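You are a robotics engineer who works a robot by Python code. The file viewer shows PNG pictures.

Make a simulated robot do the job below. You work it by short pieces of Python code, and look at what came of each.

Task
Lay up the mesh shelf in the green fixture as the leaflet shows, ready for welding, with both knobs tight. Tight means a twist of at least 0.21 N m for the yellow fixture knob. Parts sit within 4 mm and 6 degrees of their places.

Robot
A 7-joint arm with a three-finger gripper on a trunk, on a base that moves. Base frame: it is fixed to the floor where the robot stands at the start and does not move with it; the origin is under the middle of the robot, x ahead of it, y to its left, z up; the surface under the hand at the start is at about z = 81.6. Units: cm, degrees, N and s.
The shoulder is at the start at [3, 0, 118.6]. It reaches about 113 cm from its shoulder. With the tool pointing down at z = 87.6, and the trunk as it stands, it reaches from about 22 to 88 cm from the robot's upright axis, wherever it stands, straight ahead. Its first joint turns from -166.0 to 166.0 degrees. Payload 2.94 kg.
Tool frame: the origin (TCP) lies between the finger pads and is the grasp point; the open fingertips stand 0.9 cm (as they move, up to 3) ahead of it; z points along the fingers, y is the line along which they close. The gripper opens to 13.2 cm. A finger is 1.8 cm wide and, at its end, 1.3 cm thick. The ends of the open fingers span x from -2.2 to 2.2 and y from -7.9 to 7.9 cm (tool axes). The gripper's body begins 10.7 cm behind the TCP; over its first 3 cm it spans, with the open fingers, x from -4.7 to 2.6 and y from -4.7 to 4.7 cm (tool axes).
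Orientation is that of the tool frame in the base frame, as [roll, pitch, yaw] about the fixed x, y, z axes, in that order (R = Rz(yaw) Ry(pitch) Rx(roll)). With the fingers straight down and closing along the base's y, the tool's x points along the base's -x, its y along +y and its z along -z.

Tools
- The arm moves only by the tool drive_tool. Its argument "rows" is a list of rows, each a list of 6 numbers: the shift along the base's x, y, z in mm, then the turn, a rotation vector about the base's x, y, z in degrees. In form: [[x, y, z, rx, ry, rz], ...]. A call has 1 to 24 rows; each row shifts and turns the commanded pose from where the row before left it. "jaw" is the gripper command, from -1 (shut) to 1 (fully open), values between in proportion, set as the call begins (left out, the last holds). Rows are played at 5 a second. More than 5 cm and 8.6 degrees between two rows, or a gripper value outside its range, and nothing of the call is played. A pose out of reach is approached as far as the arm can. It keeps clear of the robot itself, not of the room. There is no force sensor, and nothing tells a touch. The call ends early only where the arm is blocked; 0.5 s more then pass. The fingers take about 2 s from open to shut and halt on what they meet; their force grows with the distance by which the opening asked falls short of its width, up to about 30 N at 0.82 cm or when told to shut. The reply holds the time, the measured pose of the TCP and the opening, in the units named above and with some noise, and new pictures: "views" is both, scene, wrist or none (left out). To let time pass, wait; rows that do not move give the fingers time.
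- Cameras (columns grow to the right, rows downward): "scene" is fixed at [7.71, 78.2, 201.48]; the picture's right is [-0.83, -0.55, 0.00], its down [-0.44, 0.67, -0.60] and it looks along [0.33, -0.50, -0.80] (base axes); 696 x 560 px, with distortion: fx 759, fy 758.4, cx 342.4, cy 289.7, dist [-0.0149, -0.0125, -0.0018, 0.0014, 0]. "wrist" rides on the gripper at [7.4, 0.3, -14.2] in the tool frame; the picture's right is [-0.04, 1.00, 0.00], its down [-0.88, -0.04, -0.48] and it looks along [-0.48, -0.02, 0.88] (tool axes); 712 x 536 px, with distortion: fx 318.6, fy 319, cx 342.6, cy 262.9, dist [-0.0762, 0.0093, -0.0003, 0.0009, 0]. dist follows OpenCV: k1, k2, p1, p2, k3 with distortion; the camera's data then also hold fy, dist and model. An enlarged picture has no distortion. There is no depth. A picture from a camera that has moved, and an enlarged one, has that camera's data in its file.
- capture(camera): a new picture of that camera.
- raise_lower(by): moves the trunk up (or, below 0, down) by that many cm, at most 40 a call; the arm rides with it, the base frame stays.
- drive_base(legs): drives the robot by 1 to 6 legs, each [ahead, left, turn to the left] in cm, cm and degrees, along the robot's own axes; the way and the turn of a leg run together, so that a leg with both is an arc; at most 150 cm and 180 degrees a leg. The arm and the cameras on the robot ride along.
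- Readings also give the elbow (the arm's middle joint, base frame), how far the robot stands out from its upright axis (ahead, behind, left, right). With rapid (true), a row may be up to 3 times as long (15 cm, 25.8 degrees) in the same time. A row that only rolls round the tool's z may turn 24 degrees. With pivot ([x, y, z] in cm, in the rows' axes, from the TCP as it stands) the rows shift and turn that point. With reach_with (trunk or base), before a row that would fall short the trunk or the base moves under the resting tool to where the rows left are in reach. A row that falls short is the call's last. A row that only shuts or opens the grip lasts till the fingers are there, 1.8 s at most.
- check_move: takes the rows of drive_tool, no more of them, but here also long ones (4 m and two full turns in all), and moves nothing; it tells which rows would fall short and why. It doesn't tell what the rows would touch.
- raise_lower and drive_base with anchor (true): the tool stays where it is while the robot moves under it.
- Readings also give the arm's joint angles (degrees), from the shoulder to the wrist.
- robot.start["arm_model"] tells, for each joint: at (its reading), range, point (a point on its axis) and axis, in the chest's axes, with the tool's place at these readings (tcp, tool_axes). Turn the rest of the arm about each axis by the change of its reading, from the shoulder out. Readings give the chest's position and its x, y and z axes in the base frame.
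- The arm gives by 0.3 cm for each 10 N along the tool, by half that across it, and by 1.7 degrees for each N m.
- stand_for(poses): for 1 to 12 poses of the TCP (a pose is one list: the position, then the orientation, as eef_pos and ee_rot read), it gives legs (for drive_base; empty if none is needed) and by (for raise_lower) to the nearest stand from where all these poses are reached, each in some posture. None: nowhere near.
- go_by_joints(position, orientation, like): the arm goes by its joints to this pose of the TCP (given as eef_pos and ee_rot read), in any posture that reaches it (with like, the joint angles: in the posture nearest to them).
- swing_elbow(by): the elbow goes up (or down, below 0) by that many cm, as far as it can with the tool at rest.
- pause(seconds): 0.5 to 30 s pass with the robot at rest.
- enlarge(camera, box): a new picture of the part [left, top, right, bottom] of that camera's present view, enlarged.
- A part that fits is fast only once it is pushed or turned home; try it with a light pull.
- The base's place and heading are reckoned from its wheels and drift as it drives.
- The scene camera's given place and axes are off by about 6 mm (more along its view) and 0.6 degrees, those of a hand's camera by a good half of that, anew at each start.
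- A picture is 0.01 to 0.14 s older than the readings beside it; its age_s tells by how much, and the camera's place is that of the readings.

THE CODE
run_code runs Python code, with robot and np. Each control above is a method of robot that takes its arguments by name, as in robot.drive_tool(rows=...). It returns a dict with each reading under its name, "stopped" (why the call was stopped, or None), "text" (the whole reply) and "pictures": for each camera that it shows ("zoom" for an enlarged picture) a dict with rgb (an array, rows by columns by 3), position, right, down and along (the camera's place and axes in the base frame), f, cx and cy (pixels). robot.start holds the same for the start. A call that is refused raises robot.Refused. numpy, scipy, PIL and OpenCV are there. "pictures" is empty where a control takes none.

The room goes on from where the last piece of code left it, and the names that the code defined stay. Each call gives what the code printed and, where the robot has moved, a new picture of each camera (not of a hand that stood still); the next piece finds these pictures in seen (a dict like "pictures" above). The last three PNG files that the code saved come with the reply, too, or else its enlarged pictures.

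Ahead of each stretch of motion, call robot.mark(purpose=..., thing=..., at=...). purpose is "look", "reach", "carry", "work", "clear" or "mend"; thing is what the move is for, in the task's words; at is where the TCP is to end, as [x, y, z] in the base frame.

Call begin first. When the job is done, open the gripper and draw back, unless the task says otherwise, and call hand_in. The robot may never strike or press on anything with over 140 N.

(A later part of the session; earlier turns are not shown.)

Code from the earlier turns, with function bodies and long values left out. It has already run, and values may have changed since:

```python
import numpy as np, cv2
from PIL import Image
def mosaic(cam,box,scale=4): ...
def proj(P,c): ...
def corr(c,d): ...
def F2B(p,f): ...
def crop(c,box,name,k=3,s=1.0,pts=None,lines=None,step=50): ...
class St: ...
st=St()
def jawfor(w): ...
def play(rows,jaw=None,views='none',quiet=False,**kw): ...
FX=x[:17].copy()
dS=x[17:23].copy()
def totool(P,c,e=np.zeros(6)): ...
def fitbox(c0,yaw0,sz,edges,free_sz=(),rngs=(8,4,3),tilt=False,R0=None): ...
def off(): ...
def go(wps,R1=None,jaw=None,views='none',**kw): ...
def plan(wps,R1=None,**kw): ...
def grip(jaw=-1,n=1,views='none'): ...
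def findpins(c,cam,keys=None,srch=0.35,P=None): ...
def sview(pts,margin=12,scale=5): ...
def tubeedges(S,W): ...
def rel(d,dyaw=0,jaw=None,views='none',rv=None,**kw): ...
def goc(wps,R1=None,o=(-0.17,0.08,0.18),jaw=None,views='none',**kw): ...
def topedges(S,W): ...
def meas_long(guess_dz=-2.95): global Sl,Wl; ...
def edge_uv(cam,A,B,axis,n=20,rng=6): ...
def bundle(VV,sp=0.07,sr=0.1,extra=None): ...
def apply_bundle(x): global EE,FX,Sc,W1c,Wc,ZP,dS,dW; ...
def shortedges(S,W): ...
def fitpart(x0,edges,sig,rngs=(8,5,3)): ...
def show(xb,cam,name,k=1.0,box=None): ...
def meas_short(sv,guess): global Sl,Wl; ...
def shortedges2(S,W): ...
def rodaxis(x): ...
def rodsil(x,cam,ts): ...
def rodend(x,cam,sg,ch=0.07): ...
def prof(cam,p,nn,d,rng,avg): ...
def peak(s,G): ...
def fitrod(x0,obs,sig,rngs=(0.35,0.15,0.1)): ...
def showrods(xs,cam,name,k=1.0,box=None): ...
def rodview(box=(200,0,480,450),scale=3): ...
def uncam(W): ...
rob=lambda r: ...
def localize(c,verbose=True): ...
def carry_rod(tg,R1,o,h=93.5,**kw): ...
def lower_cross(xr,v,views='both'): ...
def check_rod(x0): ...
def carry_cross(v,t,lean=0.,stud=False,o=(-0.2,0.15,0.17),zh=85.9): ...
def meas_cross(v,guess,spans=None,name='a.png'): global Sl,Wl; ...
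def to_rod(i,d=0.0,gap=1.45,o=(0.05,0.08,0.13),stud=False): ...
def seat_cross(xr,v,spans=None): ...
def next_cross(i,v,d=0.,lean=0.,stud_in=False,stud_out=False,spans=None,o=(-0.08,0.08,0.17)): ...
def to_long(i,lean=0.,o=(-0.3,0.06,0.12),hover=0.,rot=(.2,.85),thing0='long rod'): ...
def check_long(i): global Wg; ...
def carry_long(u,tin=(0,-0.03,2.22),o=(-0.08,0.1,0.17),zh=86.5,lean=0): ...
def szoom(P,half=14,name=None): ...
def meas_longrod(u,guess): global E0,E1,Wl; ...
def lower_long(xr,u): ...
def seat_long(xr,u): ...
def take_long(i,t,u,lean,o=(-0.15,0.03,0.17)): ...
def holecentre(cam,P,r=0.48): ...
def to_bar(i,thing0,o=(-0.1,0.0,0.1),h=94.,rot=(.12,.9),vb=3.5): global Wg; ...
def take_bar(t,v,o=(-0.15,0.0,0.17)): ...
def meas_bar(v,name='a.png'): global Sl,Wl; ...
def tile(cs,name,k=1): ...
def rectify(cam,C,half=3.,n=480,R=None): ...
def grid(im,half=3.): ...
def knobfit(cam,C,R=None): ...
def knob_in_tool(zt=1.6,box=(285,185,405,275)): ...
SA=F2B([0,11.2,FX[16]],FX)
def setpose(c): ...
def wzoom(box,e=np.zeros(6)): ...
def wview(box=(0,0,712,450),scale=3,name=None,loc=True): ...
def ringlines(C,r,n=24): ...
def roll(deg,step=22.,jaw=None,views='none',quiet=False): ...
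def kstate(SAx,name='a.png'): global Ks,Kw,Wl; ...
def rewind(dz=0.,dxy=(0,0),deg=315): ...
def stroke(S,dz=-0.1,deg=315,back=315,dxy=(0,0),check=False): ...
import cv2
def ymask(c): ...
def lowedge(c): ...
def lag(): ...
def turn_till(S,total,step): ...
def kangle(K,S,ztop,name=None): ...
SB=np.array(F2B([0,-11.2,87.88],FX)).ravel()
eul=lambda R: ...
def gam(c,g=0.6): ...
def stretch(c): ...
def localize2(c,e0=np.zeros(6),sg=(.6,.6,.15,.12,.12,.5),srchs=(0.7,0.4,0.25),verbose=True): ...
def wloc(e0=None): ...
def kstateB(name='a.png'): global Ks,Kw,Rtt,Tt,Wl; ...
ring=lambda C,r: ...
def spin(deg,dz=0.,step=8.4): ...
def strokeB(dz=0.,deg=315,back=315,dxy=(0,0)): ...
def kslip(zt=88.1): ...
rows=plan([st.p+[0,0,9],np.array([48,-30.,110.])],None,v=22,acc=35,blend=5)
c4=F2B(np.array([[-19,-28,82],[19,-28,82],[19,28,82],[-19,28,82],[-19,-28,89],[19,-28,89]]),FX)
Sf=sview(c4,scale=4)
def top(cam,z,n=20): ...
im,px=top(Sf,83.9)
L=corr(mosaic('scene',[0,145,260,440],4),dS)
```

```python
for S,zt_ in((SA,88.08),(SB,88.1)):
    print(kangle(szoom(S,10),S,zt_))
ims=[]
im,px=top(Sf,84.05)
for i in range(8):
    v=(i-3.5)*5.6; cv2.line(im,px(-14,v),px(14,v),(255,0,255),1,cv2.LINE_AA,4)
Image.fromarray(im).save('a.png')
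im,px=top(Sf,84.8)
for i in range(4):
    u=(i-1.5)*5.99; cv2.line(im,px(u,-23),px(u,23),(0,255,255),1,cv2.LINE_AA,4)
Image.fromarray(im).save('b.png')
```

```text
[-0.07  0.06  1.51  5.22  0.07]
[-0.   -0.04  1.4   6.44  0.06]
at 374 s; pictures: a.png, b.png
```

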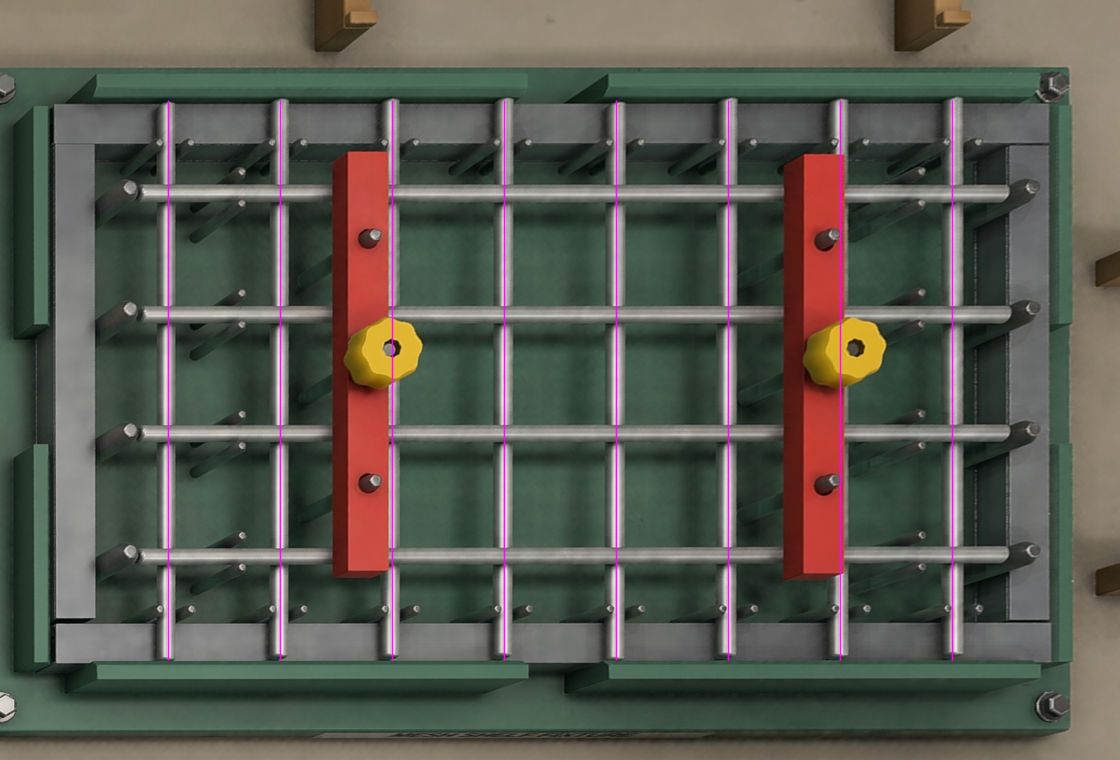

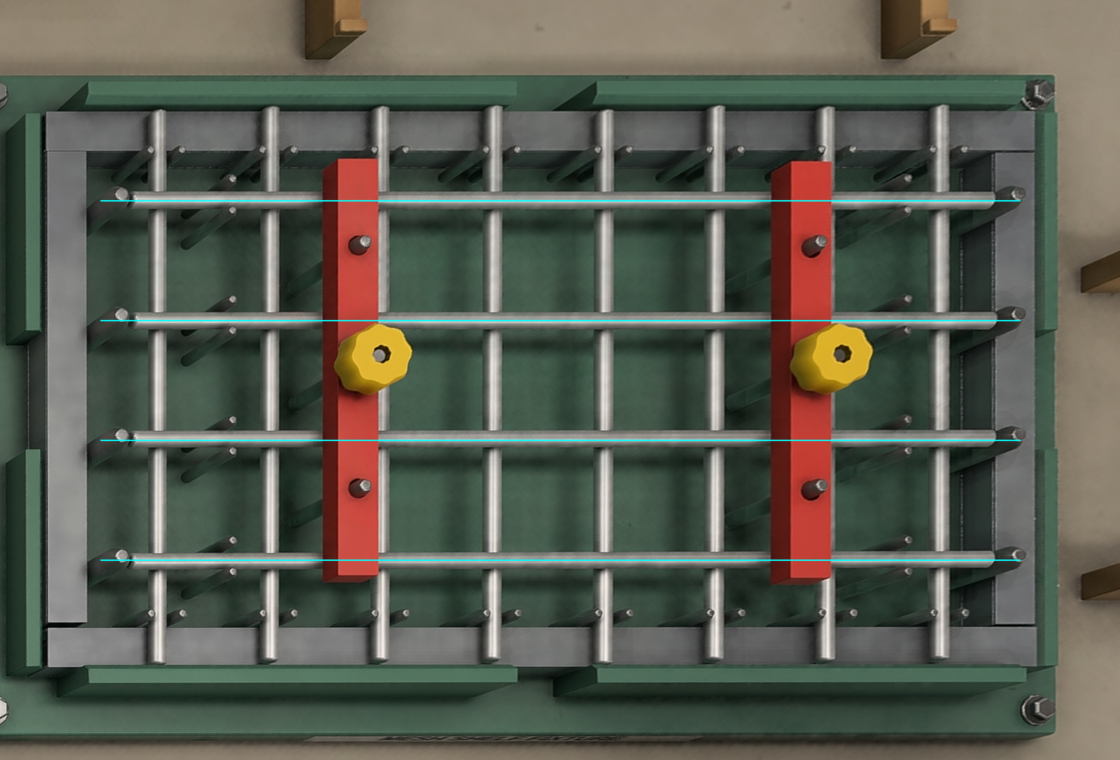

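Request:
hand_in()

```text
Handed in.
```

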